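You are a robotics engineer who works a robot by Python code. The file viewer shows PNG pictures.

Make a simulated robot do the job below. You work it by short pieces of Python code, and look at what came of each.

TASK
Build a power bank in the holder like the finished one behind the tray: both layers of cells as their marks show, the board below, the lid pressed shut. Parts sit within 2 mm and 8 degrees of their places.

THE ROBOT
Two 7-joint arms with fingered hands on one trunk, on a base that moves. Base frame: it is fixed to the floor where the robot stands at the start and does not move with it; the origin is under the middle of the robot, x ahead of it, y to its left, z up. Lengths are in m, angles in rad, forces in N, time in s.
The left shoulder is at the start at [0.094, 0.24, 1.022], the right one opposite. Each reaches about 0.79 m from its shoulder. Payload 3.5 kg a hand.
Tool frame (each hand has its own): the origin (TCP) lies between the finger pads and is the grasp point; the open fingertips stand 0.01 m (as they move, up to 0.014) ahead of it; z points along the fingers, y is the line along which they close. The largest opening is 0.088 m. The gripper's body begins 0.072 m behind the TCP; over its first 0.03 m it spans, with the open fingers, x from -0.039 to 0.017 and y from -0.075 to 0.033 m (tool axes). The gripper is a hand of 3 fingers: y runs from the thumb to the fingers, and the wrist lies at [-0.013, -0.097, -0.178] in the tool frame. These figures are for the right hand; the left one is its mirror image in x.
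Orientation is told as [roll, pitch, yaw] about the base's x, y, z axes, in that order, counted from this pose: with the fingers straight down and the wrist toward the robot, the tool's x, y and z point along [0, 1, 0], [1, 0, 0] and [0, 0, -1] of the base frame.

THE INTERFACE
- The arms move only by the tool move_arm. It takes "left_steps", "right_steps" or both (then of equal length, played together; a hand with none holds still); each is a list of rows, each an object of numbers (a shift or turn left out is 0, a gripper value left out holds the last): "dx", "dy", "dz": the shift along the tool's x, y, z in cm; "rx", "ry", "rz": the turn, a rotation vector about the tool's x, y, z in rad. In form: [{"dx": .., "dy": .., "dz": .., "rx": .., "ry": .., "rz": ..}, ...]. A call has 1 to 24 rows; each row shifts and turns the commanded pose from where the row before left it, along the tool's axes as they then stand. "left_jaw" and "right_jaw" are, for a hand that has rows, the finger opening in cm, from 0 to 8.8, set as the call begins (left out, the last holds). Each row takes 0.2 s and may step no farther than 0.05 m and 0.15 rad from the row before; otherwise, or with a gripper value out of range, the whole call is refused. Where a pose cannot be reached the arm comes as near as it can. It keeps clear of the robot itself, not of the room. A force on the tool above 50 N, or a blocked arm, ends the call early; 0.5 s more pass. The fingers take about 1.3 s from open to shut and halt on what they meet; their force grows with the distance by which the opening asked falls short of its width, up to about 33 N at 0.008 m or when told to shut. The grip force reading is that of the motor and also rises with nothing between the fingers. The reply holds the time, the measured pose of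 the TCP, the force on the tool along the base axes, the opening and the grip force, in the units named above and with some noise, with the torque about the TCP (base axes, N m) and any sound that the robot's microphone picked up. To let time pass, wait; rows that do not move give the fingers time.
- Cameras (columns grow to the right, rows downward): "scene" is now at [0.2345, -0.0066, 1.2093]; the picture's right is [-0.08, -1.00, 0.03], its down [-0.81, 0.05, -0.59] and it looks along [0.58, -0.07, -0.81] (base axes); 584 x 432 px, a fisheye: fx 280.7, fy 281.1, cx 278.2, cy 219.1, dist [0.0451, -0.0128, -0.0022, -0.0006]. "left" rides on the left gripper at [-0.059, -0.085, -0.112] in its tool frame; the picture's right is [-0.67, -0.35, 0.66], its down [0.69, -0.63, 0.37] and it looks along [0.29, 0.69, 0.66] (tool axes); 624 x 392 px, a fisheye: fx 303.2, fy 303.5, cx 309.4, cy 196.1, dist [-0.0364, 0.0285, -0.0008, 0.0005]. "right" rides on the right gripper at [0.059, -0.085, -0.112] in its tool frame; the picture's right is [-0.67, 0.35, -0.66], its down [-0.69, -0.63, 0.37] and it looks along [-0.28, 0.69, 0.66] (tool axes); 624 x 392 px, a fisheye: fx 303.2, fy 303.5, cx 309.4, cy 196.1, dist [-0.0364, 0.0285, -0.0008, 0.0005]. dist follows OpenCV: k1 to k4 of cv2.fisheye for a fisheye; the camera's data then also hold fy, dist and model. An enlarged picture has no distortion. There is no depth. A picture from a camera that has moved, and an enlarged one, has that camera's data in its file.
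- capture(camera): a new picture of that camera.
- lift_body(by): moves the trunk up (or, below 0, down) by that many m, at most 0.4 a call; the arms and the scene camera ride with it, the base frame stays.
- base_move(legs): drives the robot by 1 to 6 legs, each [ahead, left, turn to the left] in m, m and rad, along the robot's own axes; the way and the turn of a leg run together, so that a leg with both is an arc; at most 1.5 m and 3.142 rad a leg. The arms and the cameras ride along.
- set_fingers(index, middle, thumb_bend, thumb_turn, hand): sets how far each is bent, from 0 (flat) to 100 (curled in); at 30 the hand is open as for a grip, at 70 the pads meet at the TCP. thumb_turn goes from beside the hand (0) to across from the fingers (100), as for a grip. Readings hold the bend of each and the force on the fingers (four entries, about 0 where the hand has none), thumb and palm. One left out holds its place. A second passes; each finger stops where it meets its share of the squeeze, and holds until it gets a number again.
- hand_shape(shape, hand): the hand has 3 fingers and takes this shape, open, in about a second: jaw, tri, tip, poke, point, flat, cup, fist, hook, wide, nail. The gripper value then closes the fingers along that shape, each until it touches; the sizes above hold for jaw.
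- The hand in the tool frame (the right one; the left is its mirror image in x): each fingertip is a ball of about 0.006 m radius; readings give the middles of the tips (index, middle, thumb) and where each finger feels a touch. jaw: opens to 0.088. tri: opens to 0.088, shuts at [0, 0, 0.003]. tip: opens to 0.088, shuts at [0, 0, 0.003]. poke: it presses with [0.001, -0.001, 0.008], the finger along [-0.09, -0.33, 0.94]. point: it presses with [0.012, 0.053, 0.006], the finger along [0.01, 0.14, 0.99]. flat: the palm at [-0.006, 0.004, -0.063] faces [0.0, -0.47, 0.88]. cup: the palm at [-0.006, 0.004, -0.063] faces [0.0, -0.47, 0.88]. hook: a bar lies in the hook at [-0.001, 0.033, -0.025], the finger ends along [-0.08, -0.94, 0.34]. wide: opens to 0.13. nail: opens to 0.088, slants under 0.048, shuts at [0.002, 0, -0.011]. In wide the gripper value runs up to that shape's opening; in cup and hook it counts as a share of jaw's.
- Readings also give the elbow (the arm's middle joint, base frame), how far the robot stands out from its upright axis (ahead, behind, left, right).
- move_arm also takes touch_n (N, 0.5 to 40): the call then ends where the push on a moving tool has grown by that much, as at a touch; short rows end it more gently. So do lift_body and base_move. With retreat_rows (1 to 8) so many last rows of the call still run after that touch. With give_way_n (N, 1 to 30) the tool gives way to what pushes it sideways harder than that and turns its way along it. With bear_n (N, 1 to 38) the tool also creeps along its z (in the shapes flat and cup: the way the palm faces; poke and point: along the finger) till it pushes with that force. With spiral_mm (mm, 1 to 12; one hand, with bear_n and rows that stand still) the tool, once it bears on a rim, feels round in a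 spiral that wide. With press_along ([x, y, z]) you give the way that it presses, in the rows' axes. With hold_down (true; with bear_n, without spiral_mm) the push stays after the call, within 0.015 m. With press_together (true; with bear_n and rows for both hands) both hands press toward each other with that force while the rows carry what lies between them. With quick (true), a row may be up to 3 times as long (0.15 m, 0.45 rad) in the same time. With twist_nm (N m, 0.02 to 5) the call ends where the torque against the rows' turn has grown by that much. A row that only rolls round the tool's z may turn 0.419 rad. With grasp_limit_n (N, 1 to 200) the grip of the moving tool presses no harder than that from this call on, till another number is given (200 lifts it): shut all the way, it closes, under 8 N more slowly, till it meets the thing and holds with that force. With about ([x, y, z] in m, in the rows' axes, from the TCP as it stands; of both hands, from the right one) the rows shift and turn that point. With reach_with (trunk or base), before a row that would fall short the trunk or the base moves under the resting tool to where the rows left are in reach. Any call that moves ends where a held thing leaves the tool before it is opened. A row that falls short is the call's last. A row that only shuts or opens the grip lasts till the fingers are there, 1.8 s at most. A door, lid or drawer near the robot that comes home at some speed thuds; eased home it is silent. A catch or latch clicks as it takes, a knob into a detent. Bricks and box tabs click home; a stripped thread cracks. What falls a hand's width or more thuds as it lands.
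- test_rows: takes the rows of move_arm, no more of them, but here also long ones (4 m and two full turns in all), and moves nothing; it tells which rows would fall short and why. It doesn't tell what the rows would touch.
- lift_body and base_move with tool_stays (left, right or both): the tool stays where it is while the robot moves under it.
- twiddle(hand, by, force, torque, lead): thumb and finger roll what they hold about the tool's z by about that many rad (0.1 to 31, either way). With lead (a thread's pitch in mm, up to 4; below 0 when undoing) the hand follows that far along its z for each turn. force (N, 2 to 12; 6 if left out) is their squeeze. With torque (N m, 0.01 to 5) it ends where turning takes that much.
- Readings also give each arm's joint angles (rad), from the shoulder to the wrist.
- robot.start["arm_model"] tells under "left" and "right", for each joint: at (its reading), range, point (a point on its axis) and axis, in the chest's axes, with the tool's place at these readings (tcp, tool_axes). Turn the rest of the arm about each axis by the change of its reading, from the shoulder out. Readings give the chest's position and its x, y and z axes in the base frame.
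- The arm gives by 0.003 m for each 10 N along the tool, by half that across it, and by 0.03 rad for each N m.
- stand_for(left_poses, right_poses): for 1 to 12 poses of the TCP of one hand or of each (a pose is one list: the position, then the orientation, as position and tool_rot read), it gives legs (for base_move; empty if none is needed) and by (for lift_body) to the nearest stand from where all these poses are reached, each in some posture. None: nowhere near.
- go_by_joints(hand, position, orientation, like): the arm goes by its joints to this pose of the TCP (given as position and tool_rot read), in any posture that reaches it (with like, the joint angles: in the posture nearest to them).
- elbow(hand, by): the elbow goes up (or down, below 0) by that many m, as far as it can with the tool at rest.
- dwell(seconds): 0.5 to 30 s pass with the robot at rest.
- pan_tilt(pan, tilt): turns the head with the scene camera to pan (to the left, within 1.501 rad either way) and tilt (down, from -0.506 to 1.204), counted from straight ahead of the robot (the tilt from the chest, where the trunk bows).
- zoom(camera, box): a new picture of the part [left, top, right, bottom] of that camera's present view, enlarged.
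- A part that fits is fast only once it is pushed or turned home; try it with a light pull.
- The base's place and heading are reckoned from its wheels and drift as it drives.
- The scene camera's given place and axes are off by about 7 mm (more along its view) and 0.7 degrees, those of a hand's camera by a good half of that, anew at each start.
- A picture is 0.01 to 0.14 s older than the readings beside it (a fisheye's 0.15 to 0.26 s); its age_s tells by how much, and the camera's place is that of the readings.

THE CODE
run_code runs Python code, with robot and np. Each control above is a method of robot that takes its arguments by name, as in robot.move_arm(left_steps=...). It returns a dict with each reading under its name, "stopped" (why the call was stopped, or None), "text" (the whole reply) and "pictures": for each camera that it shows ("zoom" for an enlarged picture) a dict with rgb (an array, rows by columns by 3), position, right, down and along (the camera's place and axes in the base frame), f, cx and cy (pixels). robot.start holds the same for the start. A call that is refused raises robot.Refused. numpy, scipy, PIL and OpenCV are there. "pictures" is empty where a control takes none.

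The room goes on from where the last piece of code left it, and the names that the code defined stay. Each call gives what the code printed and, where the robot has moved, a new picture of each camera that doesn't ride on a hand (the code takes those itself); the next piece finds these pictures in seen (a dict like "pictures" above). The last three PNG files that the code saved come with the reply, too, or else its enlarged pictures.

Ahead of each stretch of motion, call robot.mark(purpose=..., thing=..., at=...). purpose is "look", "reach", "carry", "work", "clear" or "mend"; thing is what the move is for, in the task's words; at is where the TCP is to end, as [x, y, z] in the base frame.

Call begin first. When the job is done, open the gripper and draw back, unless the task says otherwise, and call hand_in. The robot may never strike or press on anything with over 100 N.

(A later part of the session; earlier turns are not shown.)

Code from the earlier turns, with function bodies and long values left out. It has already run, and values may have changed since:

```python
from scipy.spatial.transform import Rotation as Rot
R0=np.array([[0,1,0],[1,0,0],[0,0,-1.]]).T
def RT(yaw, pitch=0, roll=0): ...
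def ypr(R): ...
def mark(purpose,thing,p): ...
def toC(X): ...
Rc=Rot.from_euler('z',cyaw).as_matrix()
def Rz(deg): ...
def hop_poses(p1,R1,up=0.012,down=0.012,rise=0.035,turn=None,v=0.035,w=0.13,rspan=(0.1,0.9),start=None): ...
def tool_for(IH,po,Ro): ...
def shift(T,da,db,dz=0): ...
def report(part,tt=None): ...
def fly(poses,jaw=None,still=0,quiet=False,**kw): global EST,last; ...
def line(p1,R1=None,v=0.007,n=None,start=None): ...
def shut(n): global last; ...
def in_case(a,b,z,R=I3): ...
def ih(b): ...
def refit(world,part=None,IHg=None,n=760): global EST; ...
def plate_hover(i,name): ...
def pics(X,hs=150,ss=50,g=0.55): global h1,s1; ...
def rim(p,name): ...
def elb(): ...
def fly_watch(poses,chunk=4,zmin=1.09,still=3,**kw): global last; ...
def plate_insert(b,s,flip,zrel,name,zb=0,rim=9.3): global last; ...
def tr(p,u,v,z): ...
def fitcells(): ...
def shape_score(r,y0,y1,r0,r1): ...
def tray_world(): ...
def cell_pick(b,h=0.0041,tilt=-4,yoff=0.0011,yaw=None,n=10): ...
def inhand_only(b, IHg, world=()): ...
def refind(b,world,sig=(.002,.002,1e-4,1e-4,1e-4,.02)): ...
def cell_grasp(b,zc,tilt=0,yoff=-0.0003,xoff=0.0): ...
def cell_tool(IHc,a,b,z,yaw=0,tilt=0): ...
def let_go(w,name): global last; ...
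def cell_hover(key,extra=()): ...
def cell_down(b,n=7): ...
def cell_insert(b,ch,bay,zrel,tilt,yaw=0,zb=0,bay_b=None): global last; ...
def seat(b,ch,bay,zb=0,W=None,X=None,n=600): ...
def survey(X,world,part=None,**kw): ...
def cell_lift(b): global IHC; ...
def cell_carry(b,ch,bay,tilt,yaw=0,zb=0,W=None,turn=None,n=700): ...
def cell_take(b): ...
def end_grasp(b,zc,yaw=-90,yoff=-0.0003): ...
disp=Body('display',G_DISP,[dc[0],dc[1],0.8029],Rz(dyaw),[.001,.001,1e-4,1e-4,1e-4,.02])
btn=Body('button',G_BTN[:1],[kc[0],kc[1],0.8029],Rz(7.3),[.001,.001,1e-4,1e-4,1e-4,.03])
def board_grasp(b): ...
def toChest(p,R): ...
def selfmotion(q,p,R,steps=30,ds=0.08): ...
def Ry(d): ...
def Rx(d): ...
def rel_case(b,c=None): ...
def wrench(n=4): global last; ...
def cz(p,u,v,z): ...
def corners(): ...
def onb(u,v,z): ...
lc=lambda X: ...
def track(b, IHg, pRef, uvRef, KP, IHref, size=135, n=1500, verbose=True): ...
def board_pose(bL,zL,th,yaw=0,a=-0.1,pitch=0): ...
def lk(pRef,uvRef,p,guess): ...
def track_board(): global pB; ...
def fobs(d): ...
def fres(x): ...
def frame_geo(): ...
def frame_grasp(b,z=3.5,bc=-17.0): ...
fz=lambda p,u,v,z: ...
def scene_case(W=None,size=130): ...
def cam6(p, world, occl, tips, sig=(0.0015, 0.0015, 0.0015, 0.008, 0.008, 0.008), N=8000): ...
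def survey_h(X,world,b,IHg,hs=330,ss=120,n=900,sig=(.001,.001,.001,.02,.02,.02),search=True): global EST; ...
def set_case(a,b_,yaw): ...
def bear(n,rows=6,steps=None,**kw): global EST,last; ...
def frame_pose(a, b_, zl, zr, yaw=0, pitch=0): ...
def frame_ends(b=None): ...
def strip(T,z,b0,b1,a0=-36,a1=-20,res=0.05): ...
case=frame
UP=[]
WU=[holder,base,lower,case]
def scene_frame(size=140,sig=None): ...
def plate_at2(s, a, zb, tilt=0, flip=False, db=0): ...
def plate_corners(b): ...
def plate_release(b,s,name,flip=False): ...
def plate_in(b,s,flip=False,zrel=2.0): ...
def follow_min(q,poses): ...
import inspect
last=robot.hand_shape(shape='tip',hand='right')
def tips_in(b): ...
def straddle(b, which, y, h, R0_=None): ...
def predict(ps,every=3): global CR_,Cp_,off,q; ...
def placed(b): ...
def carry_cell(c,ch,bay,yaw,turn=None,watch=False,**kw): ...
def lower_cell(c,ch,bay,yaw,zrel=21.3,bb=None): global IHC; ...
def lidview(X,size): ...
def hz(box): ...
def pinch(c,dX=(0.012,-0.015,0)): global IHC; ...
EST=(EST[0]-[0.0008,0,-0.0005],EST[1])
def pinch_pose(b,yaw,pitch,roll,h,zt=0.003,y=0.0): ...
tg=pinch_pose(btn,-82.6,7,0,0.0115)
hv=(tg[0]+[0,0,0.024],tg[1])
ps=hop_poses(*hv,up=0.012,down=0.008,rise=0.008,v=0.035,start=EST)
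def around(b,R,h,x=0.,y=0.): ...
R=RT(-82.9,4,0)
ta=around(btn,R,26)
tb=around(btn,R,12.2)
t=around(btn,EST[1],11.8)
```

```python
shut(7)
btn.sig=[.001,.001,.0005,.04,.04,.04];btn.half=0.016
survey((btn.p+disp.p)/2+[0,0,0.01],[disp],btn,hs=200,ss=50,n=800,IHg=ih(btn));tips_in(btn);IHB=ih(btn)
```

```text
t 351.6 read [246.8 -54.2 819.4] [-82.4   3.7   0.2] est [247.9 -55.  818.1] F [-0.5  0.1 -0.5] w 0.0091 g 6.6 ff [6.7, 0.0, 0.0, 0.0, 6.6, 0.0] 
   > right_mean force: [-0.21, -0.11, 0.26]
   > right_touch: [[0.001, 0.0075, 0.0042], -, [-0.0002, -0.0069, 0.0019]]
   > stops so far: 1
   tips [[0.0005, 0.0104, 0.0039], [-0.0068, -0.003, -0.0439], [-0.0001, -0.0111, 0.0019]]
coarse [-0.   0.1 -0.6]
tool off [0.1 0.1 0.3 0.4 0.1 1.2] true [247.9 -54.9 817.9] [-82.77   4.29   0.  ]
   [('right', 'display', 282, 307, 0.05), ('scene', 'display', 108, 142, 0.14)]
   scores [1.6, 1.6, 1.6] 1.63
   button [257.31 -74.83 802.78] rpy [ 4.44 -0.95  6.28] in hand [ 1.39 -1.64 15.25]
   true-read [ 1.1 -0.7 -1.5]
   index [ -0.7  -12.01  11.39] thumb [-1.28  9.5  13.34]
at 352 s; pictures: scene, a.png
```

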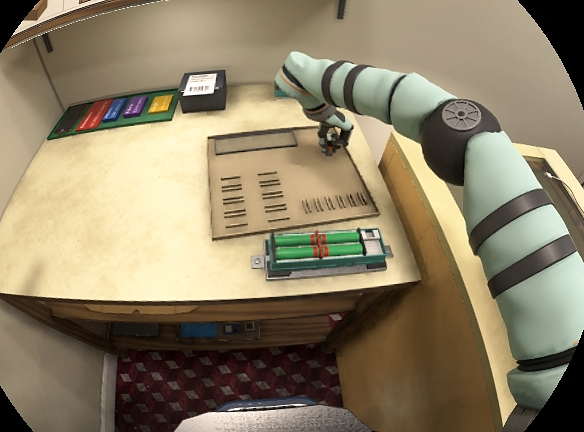

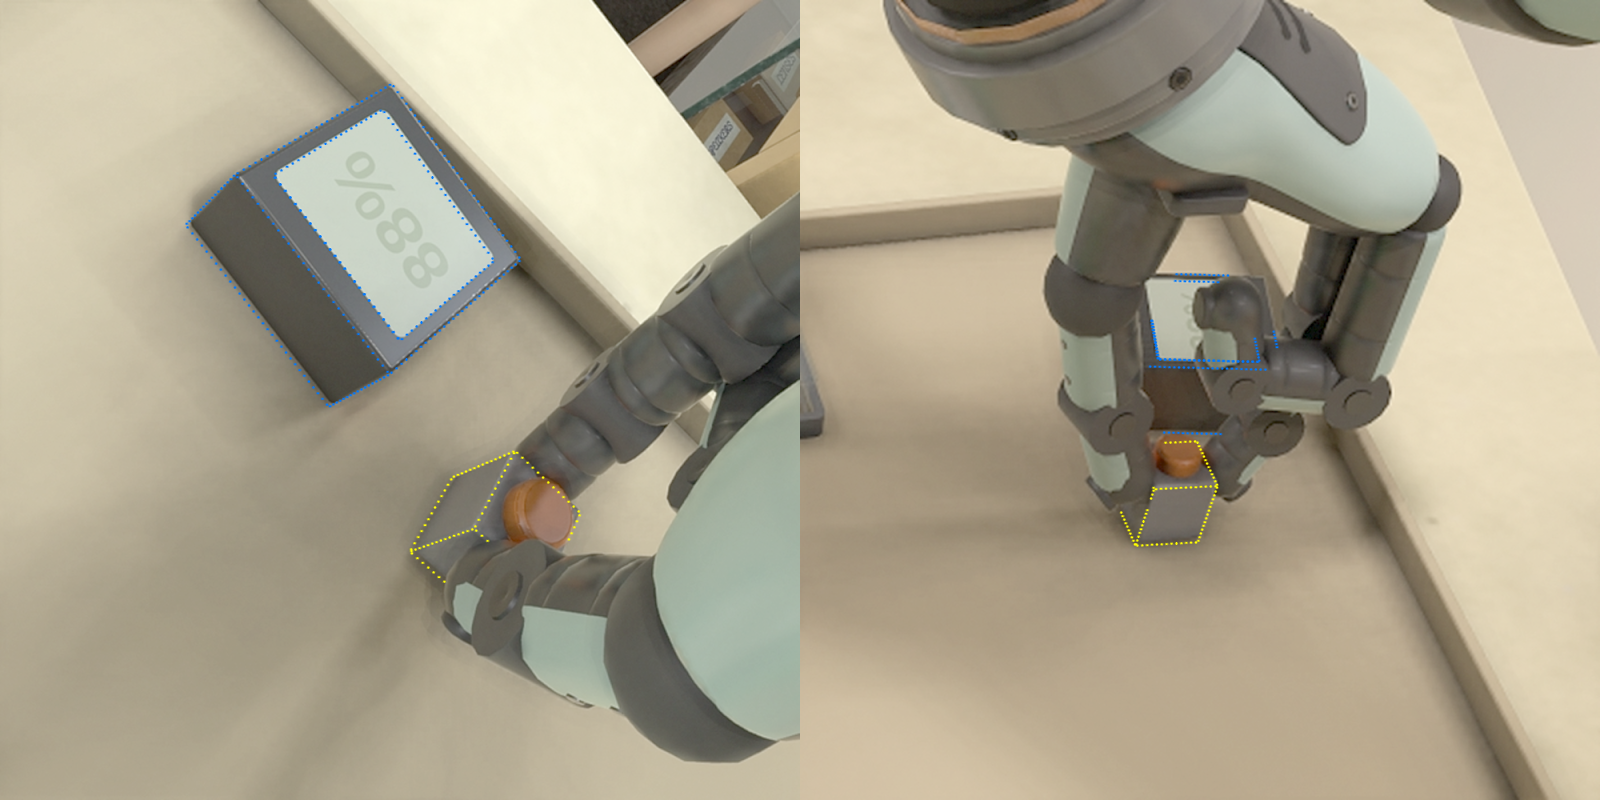

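```python
print(Rot.from_matrix((EST[1]@R0.T).T@btn.R).as_euler('xyz',degrees=True))
def btn_at(a,b_,z,tilt=3.0): return in_case(a,b_,z,Ry(tilt)@Rz(90))
tg=tool_for(IHB,*btn_at(16.6,-91.5,21));print(tg[0]*1e3,ypr(tg[1]))
ps=hop_poses(*tg,up=0.022,down=0.008,rise=0.016,v=0.028,w=0.13,rspan=(0.1,0.9),start=EST)
o=predict(ps+[tool_for(IHB,*btn_at(16.6,-91.5,4))],3)
mark('carry','button',tool_for(IHB,*btn_at(16.6,-91.5,4))[0])
fly(ps,still=3);print(elb(),last['right_joint angles'])
btn.sig=[.0007,.0007,.0007,.04,.04,.04]
survey(in_case(5,-80,12)[0],WU+UP,btn,hs=200,ss=65,n=800,IHg=IHB);rel_case(btn)
```

```text
[ 0.153  -0.9514 89.9658]
[ 10.4575 -72.8944 869.906 ] [ 0.6575  2.9987 -0.94  ]
0 -83.0 [ 1.97  0.46 -1.88  0.71 -2.16  1.92 -1.7 ] [-0.03  -0.102  1.067] [0.221 0.025 1.011]
3 -83.0 [ 2.04  0.51 -1.89  0.78 -2.16  1.97 -1.71] [-0.033 -0.11   1.09 ] [0.216 0.025 1.04 ]
6 -63.0 [ 2.13  0.79 -1.86  1.36 -2.22  1.83 -1.65] [-0.053 -0.184  1.138] [0.144 0.01  1.061]
9 -42.0 [ 2.19  1.04 -1.84  1.84 -2.3   1.7  -1.67] [-0.087 -0.248  1.163] [ 0.056 -0.016  1.071]
12 -21.0 [ 2.23  1.26 -1.84  2.21 -2.37  1.57 -1.76] [-0.127 -0.299  1.17 ] [-0.025 -0.049  1.073]
15 -0.0 [ 2.22  1.44 -1.85  2.42 -2.39  1.37 -1.95] [-0.165 -0.338  1.162] [-0.073 -0.082  1.068]
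18 1.0 [ 2.15  1.42 -1.88  2.45 -2.5   1.34 -1.87] [-0.157 -0.338  1.15 ] [-0.081 -0.084  1.039]
18 1.0 [ 2.15  1.42 -1.88  2.45 -2.5   1.34 -1.87] [-0.157 -0.338  1.15 ] [-0.081 -0.084  1.039]
t 356.6 read [  7.5 -70.9 870. ] [ 0.5  2.9 -1.5] est [ 10.5 -72.9 869.9] F [-0.  -0.2 -0.4] w 0.0094 g 6.7 ff [6.5, 0.0, 0.0, 0.0, 6.5, 0.0] 
   > right_mean force: [0.31, 0.26, -0.08]
   > right_touch: [[0.0007, 0.0069, 0.0039], -, [0.0017, -0.007, 0.0019]]
   > stops so far: 1
[-0.1616 -0.3403  1.1497] [2.161, 1.435, -1.826, 2.461, -2.459, 1.398, -1.93]
coarse [-1.7 -1.5 -0.5]
tool off [ -0.1   0.5   0.4 -11.7  -3.   -2.9] true [  7.7 -73.4 869.1] [ 0.46  2.83 -1.61]
   [('right', 'holder', 107, 119, 0.14), ('right', 'base', 215, 226, 0.14), ('right', 'frame', 1199, 1239, 0.1), ('scene', 'holder', 113, 131, 0.15), ('scene', 'base', 249, 265, 0.06), ('scene', 'frame', 1072, 1182, 0.09)]
   frame [ -0.02   0.39 833.7 ] rpy [ 0.02  0.14 -0.23] sd [0.06 0.07 0.11] [0.03 0.03 0.03]
   scores [1.71, 1.71, 1.71] 1.72
   button [ 14.42 -91.65 853.46] rpy [ 0.5   2.98 90.18] in hand [ 1.48 -0.64 15.67]
   true-read [ 0.2 -2.5 -0.9]
   button in frame [ 14.76 -91.98  19.83] rpy [ 0.35  3.01 90.4 ]
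at 357 s; pictures: scene, a.png
```

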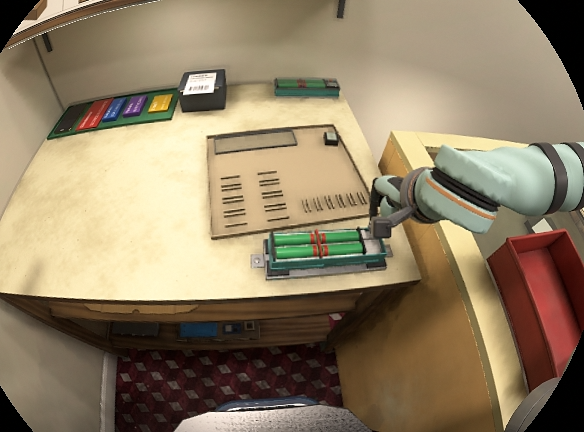

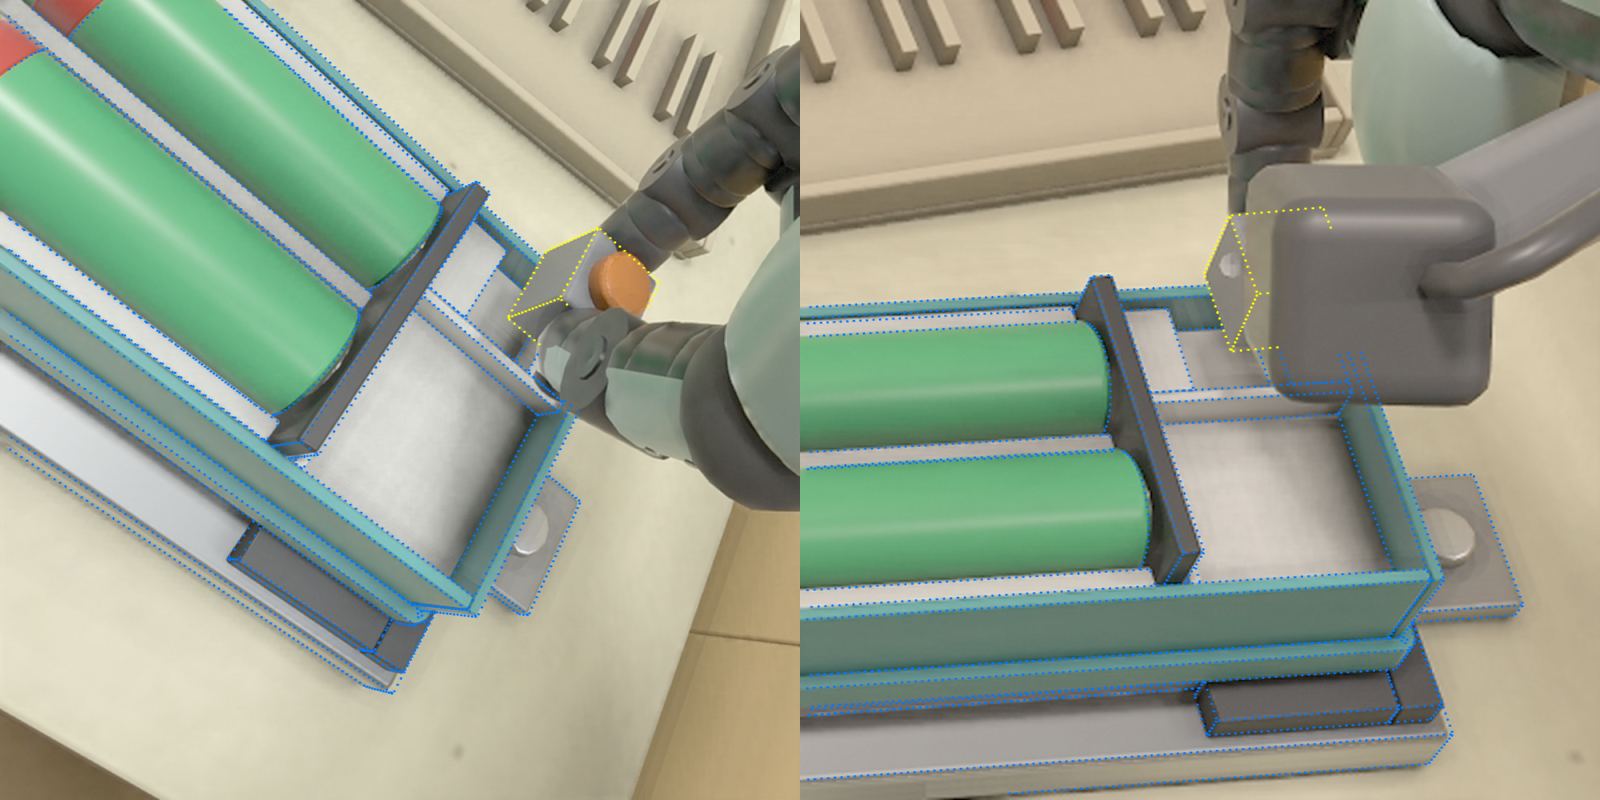

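```python
IHB=ih(btn)
def btn_go(way,**kw):
    global IHB
    IHB=ih(btn);fly([tool_for(IHB,*btn_at(*w)) for w in way],touch_n=2.0,still=2,**kw)
    btn.sig=[.0004,.0004,.0004,.03,.03,.03]
    survey(in_case(5,-80,12)[0],WU+UP,btn,hs=200,ss=65,n=800,IHg=IHB);rel_case(btn)
btn_go([(15.4,-91.7,17),(15.9,-91.5,13.5),(16.0,-91.5,11.2)])
```

```text
t 357.7 read [  9.9 -71.1 861.8] [0.9 5.2 1.4] est [  9.6 -73.7 860.3] F [-0.5  0.5 -0.4] w 0.0089 g 6.5 ff [6.6, 0.0, 0.1, 0.0, 6.6, 0.0] 
   > right_mean force: [0.05, 0.1, -0.04]
   > right_touch: [[0.0011, 0.006, 0.0026], -, [0.0012, -0.0081, 0.0038]]
   > stops so far: 1
coarse [-0.3  0.8 -0.1]
tool off [-0.2  0.5  0.6 -3.1 -0.8  6.7] true [  9.6 -71.9 861. ] [0.57 5.46 1.19]
   [('right', 'holder', 71, 116, 0.17), ('right', 'base', 213, 230, 0.07), ('right', 'frame', 1102, 1141, 0.08), ('scene', 'holder', 115, 131, 0.16), ('scene', 'base', 251, 266, 0.08), ('scene', 'frame', 1079, 1133, 0.08)]
   frame [ -0.33   0.69 834.16] rpy [ 0.02  0.15 -0.24] sd [0.06 0.07 0.11] [0.03 0.03 0.03]
   scores [1.9, 1.9, 1.9] 1.93
   button [ 15.87 -89.61 845.08] rpy [ 4.82  0.24 90.52] in hand [ 1.3  -0.4  16.04]
   true-read [-0.2 -0.8 -0.8]
   button in frame [ 16.55 -90.23  10.99] rpy [ 4.66  0.26 90.77]
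at 358 s; pictures: scene, a.png
```

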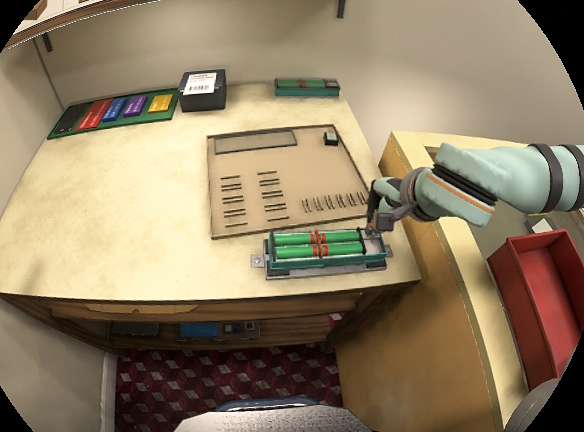

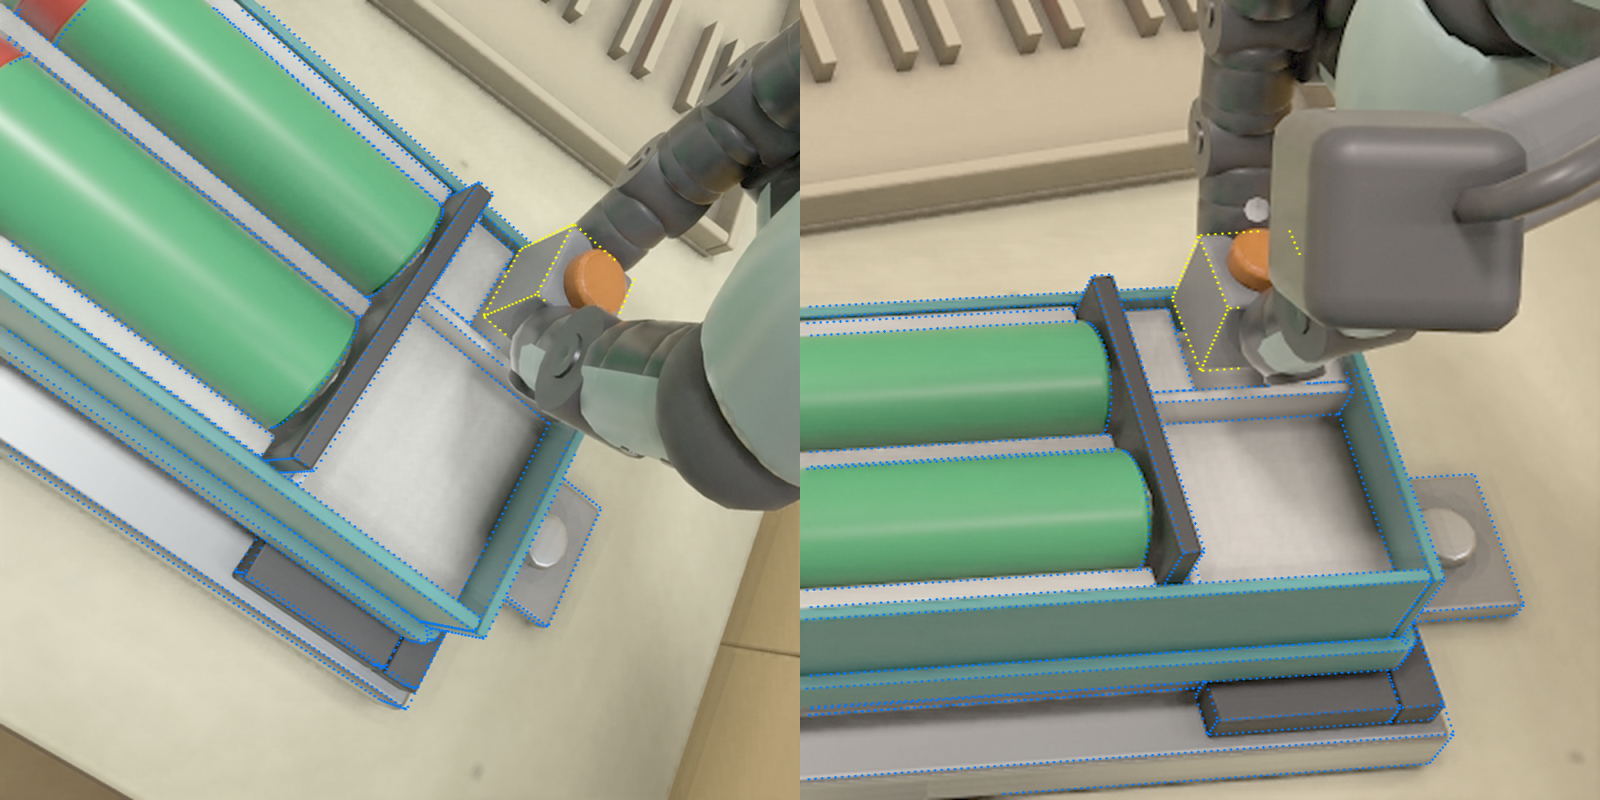

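```python
btn_go([(16.3,-91.2,10.2,3.6),(16.4,-91.5,8.9,3.0),(16.6,-91.5,7.8,2.8)])
def btn_corners():
    for sx in(-1,1):
        for sy in(-1,1): print('    ',(case.R.T@(btn.p+btn.R@np.array([sx*6.9,sy*6.9,0])/1e3-case.p)*1e3).round(2))
btn_corners();print(last['right_joint angles'])
```

```text
t 358.9 read [  9.1 -72.5 857.4] [-0.1  3.5  1.7] est [  9.2 -73.3 857.8] F [-0.8 -0.2 -0.1] w 0.0083 g 6.9 ff [6.7, 0.1, 0.0, 0.0, 6.8, 0.0] 
   > right_mean force: [-0.1, 0.51, -0.11]
   > right_touch: [[0.001, 0.0062, 0.0034], -, [0.0002, -0.0086, 0.0029]]
   > stops so far: 1
coarse [-0.3  0.3  0.5]
tool off [-0.2  0.2  0.4  1.4  2.8 -0.8] true [  8.8 -73.  858. ] [-0.21  3.76  1.56]
   [('right', 'holder', 76, 116, 0.24), ('right', 'base', 213, 222, 0.08), ('right', 'frame', 1046, 1088, 0.08), ('scene', 'holder', 118, 131, 0.16), ('scene', 'base', 250, 265, 0.06), ('scene', 'frame', 1040, 1094, 0.07)]
   frame [ -0.51   0.9  834.51] rpy [ 0.02  0.16 -0.21] sd [0.06 0.07 0.11] [0.03 0.03 0.03]
   scores [1.9, 1.9, 1.9] 1.92
   button [ 15.   -90.68 842.38] rpy [ 0.82  0.13 86.08] in hand [ 1.25 -0.96 15.74]
   true-read [-0.3 -0.5  0.6]
   button in frame [ 15.83 -91.52   7.94] rpy [ 0.66  0.14 86.29]
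     [ 22.27 -98.85   7.88]
     [  8.5  -97.96   8.04]
     [ 23.16 -85.08   7.85]
     [  9.39 -84.19   8.01]
[2.101, 1.461, -1.817, 2.454, -2.468, 1.326, -1.887]
at 359 s; pictures: scene, a.png
```

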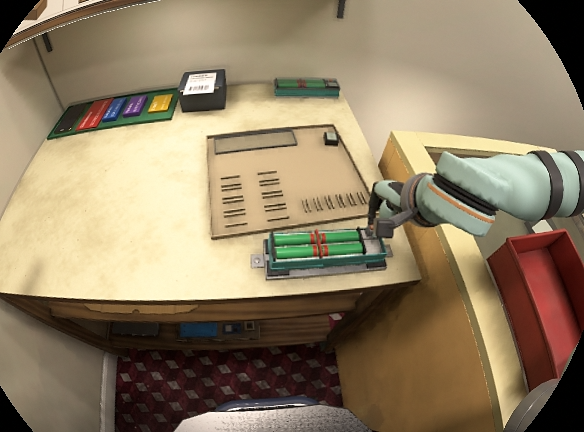

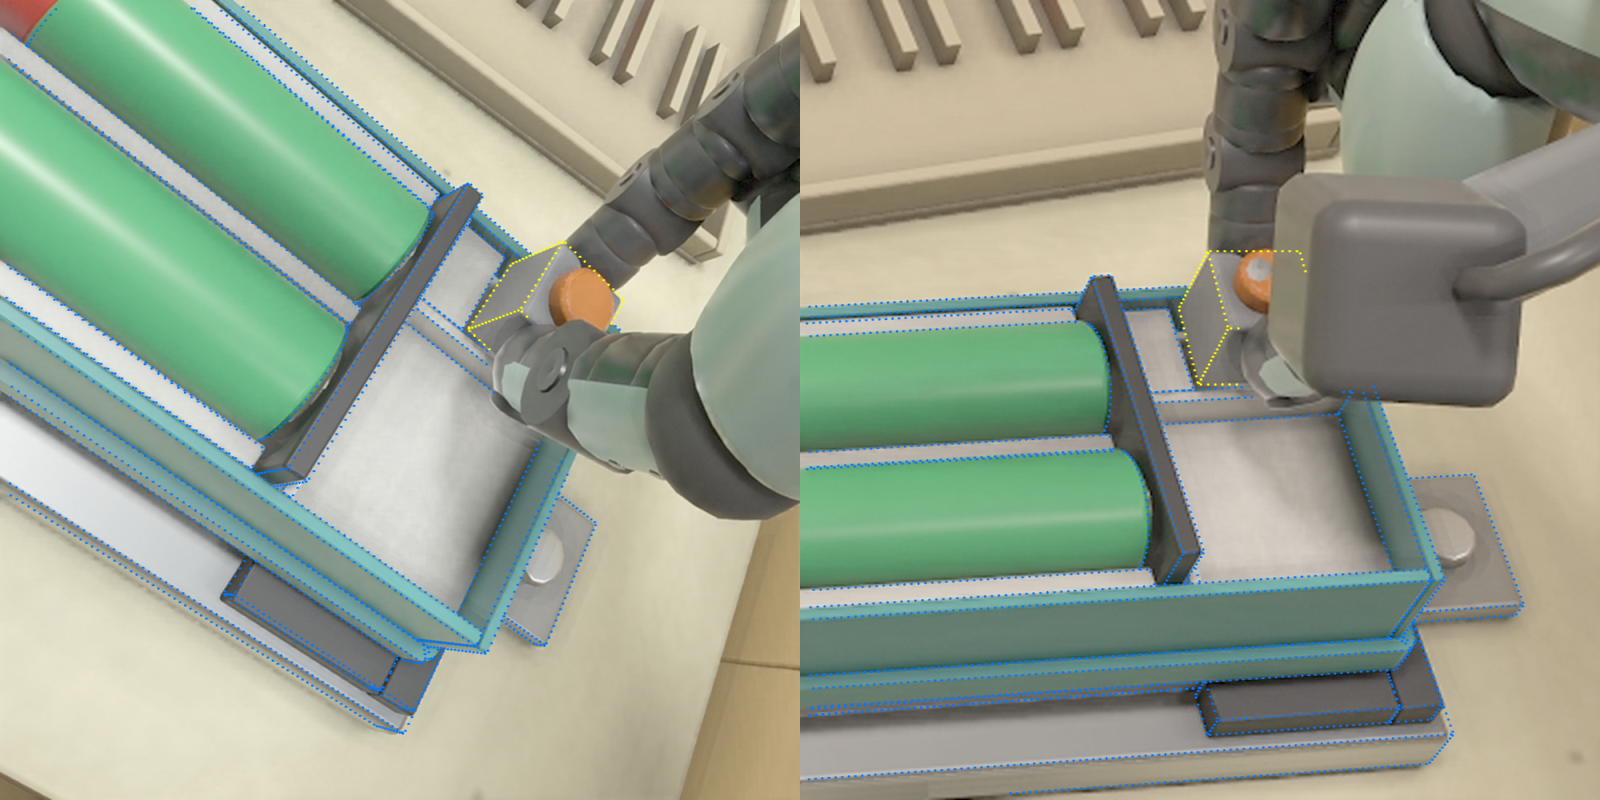

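```python
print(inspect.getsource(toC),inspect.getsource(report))
d=toC(case.p)
print(d)
dd=Rc@(np.array([-0.15,0.3,833.72])/1e3-toC(case.p)/ (1e3 if abs(d[2])>10 else 1));print(dd*1e3)
case.p=case.p+dd
for r_ in UP: r_.p=r_.p+dd
EST=(EST[0]+dd,EST[1]);btn.p=btn.p+dd
SIGF=case.sig;case.sig=None
IHB=ih(btn);btn.sig=[.0005,.0005,.0005,.03,.03,.04]
survey(in_case(14,-88,12)[0],WU+UP,btn,hs=110,ss=32,n=900,IHg=IHB);rel_case(btn);btn_corners()
```

```text
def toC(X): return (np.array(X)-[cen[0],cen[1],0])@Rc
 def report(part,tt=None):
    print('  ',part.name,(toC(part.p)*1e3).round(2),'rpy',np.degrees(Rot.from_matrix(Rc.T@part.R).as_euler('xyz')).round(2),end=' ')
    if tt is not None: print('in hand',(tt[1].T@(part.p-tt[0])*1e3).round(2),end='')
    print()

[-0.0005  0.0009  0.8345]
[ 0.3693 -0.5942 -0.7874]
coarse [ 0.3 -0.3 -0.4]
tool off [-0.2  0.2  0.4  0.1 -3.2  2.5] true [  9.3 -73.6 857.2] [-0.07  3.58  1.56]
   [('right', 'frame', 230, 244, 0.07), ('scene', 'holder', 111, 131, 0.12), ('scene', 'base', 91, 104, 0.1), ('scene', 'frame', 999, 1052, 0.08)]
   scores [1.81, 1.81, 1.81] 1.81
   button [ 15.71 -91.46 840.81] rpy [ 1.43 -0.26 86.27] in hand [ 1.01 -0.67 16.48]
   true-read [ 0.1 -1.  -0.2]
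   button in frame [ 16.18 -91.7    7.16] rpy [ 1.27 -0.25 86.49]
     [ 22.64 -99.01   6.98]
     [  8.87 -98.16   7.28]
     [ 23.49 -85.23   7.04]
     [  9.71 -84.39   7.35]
at 359 s; pictures: a.png
```

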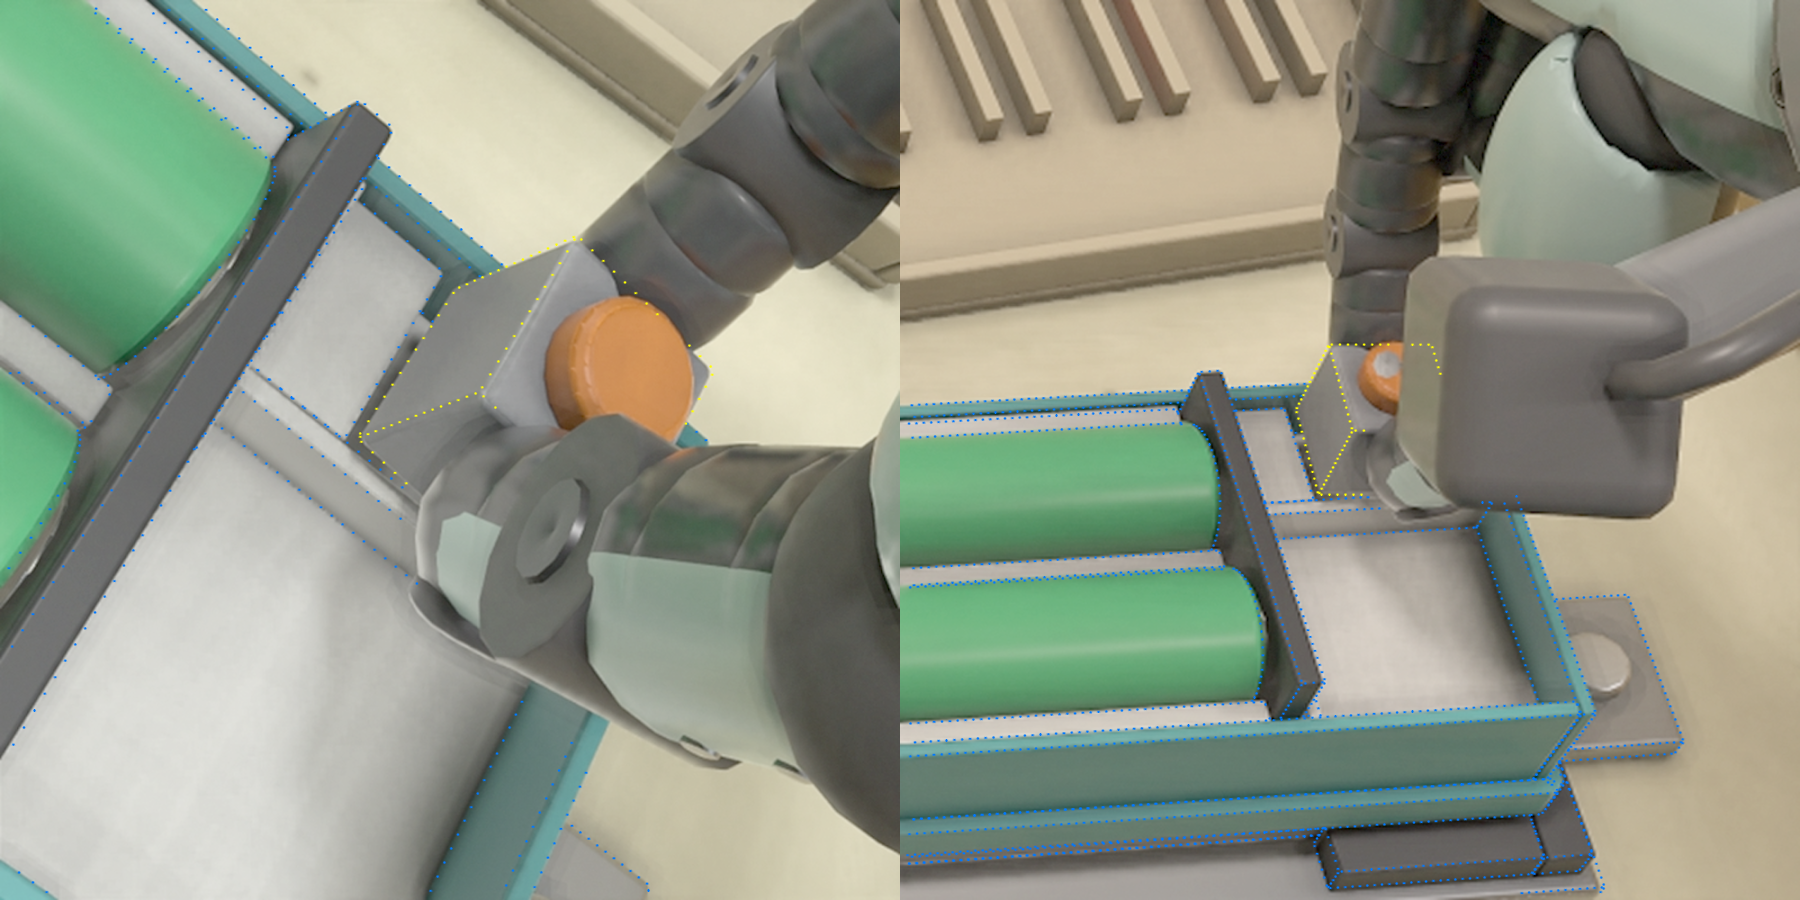

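```python
IHB=ih(btn)
way=[(16.6,-91.5,7.7,1.4),(16.75,-91.5,7.0,1.4),(16.8,-91.5,6.0,1.4),(16.8,-91.5,5.0,1.4),(16.8,-91.5,3.9,1.4)]
fly([tool_for(IHB,*btn_at(*w)) for w in way],touch_n=1.8,still=2)
btn.sig=[.0005,.0005,.0005,.03,.03,.04]
survey(in_case(10,-84,12)[0],WU+UP,btn,hs=140,ss=36,n=900,IHg=IHB);rel_case(btn);btn_corners()
```

```text
t 360.7 read [  9.  -70.1 856.3] [3.4 3.6 1.7] est [  9.1 -71.2 856.1] F [0.7 0.5 0.8] w 0.0084 g 6.9 ff [6.8, 0.0, 0.1, 0.0, 7.0, 0.0] STOP stopped in row 6 (right hand): the force on the tool changed by as much as was asked; the 
   > right_touch: [[0.001, 0.0057, 0.0033], -, [0.0014, -0.0081, 0.0025]]
   > stops so far: 1
coarse [ 1.5 -1.7 -1.5]
tool off [-0.  -0.   0.   1.1  1.1  0.6] true [ 10.6 -72.8 854.6] [3.41 3.75 1.57]
   [('right', 'base', 24, 24, 0.08), ('right', 'frame', 482, 504, 0.07), ('scene', 'holder', 108, 131, 0.13), ('scene', 'base', 150, 164, 0.08), ('scene', 'frame', 1014, 1083, 0.07)]
   scores [1.96, 1.96, 1.96] 1.89
   button [ 16.11 -90.26 838.93] rpy [ 1.84 -2.78 91.35] in hand [ 1.63 -1.46 15.88]
   true-read [ 1.6 -2.7 -1.7]
   button in frame [ 16.58 -90.49   5.29] rpy [ 1.68 -2.76 91.57]
     [ 23.66 -97.18   4.75]
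     [  9.87 -97.58   5.16]
     [ 23.28 -83.41   5.42]
     [  9.5  -83.8    5.82]
at 361 s; pictures: scene, a.png
```

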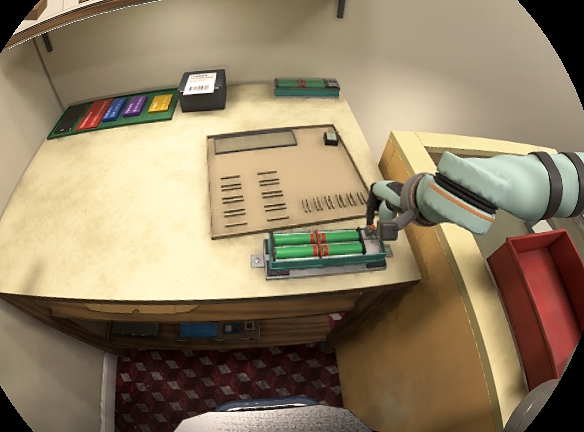

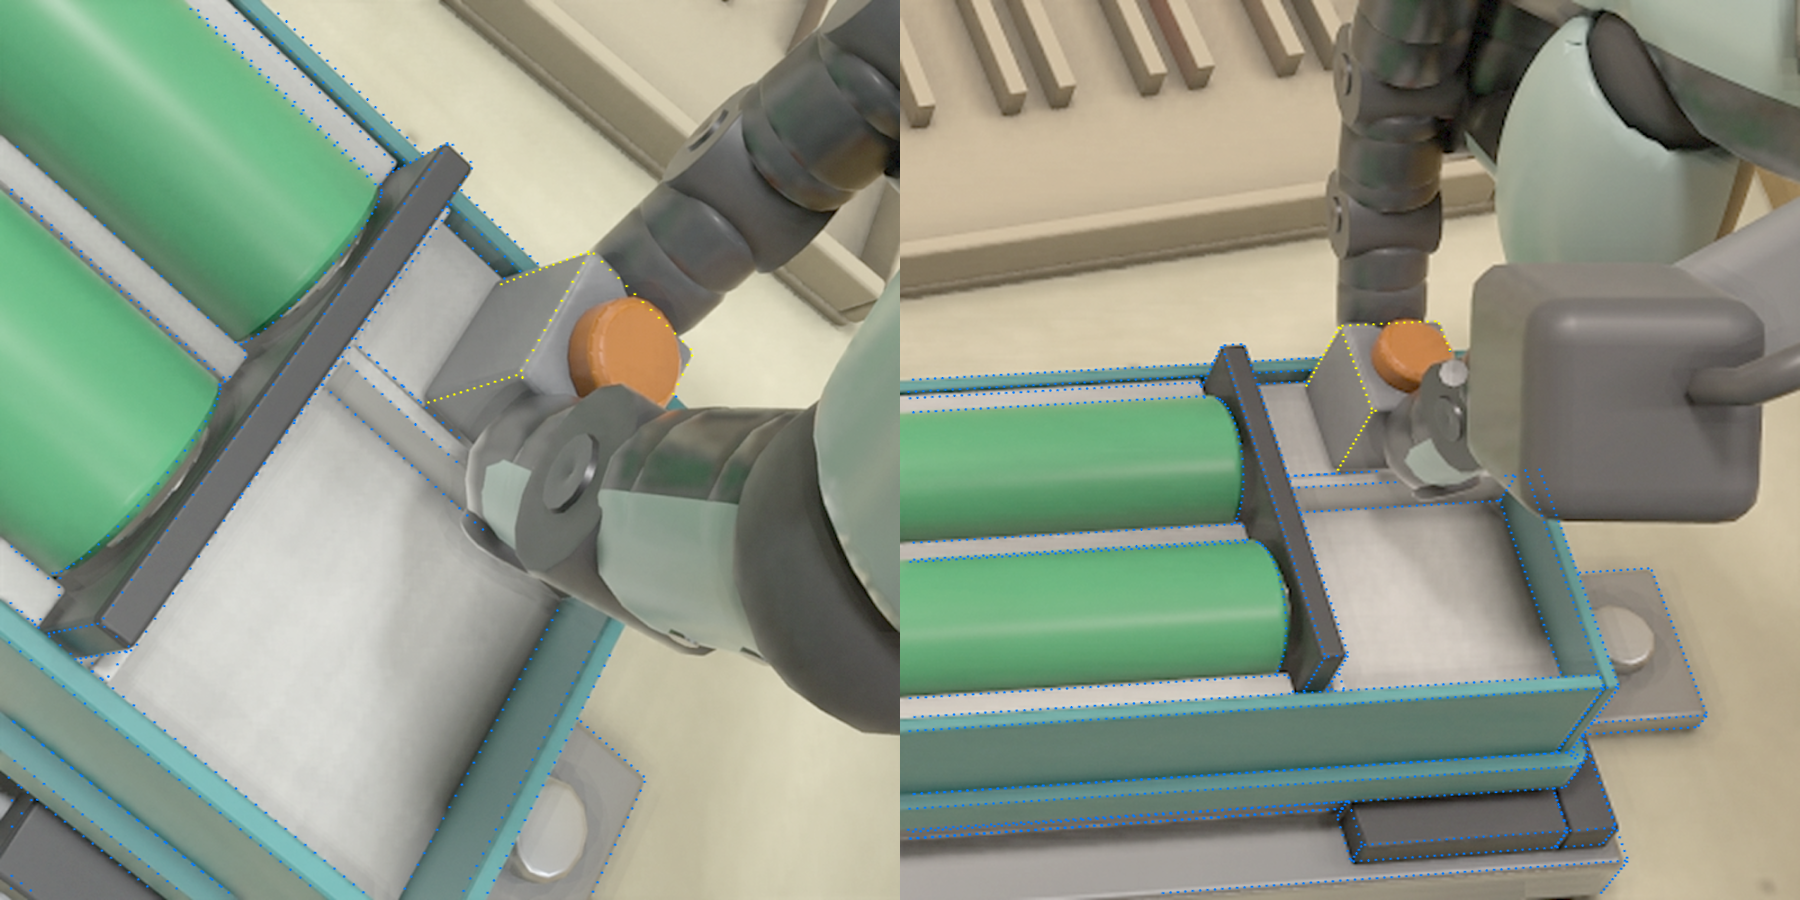

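```python
IHB=ih(btn)
t1=shift(EST,0.15,-0.6,0.2);t2=shift(EST,0.2,-1.2,0.0);t3=shift(EST,0.2,-1.2,-0.9);t4=shift(EST,0.2,-1.2,-1.7)
fly([t1,t2,t3,t4],touch_n=2.2,still=2)
survey(in_case(10,-84,12)[0],WU+UP,btn,hs=140,ss=36,n=900,IHg=IHB);rel_case(btn);btn_corners()
```

```text
t 362.1 read [ 11.1 -72.5 855.2] [3.3 3.7 1.7] est [ 10.8 -74.  852.9] F [-0.9 -0.   1.7] w 0.0084 g 7.6 ff [6.1, 0.0, 0.0, 0.1, 7.5, 0.1] 
   > right_mean force: [-0.73, -1.29, 2.02]
   > right_touch: [[0.0001, 0.0053, 0.0029], -, [0.0005, -0.0089, 0.003]]
   > stops so far: 1
coarse [-0.7  0.6  1.2]
tool off [-0.  -0.1 -0.   1.3 -1.  -2.6] true [ 10.6 -73.8 854.8] [3.27 3.69 1.64]
   [('right', 'holder', 11, 17, 0.09), ('right', 'base', 17, 24, 0.02), ('right', 'frame', 501, 551, 0.06), ('scene', 'holder', 107, 131, 0.12), ('scene', 'base', 154, 169, 0.17), ('scene', 'frame', 1034, 1094, 0.07)]
   scores [2.02, 2.02, 2.02] 1.99
   button [ 16.07 -90.36 839.38] rpy [ 0.63 -5.07 94.43] in hand [ 2.44 -1.51 15.63]
   true-read [-0.5 -1.2 -0.4]
   button in frame [ 16.54 -90.6    5.73] rpy [ 0.47 -5.04 94.65]
     [ 23.97 -96.89   5.07]
     [ 10.22 -98.02   5.18]
     [ 22.86 -83.19   6.28]
     [  9.1  -84.32   6.39]
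at 362 s; pictures: scene, a.png
```

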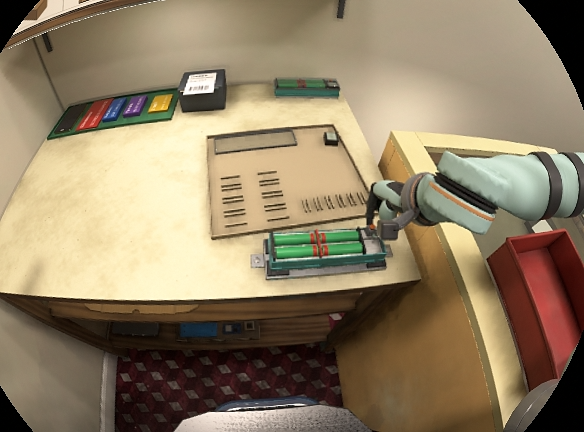

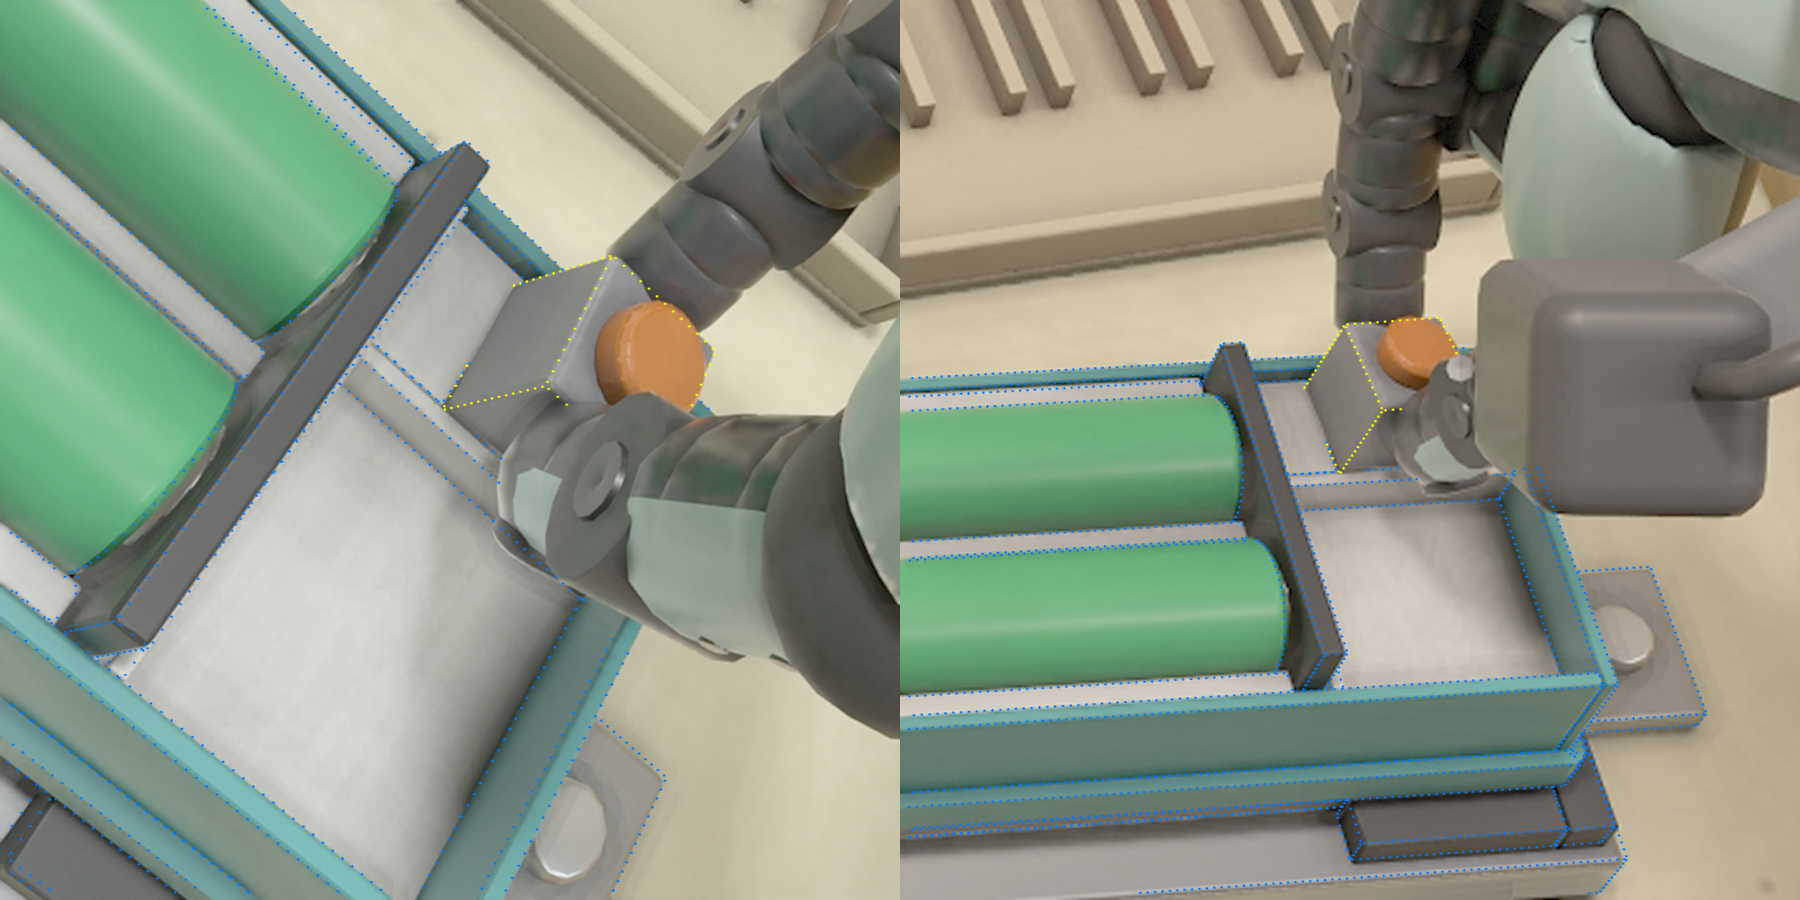

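```python
mark('mend','button',shift(EST,0,0,-2)[0])
IHB=ih(btn)
fly([shift(EST,-0.1,0,1.6),shift(EST,-0.2,-0.1,3.2)],still=2)
btn.sig=[.0007,.0007,.0007,.04,.05,.05]
survey(in_case(10,-84,12)[0],WU+UP,btn,hs=140,ss=36,n=900,IHg=IHB);rel_case(btn);btn_corners()
```

```text
t 363.0 read [ 10.3 -74.  856.9] [3.3 3.7 1.6] est [ 10.4 -73.9 858. ] F [ 0.4 -0.3 -1.1] w 0.0084 g 6.9 ff [6.5, 0.0, 0.0, 0.0, 6.7, 0.0] 
   > right_mean force: [-0.05, -0.58, -0.38]
   > right_touch: [[0.001, 0.0068, 0.0036], -, [-0.0002, -0.0091, 0.0029]]
   > stops so far: 1
coarse [ 0.2  0.4 -1.4]
tool off [-0.   0.1  0.2 -0.1  2.  -0. ] true [ 10.6 -74.2 856. ] [3.26 3.8  1.64]
   [('right', 'holder', 12, 20, 0.09), ('right', 'base', 15, 24, 0.03), ('right', 'frame', 529, 561, 0.06), ('scene', 'holder', 97, 131, 0.15), ('scene', 'base', 146, 167, 0.23), ('scene', 'frame', 1052, 1103, 0.09)]
   scores [1.91, 1.9, 1.91] 1.93
   button [ 16.81 -91.71 839.9 ] rpy [-0.26 -1.97 95.46] in hand [ 1.45 -0.74 16.24]
   true-read [ 0.2 -0.2 -0.9]
   button in frame [ 17.28 -91.95   6.26] rpy [-0.41 -1.94 95.68]
     [ 24.83 -98.13   6.07]
     [ 11.1  -99.49   5.97]
     [ 23.46 -84.4    6.54]
     [  9.73 -85.77   6.44]
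at 363 s; pictures: scene, a.png
```

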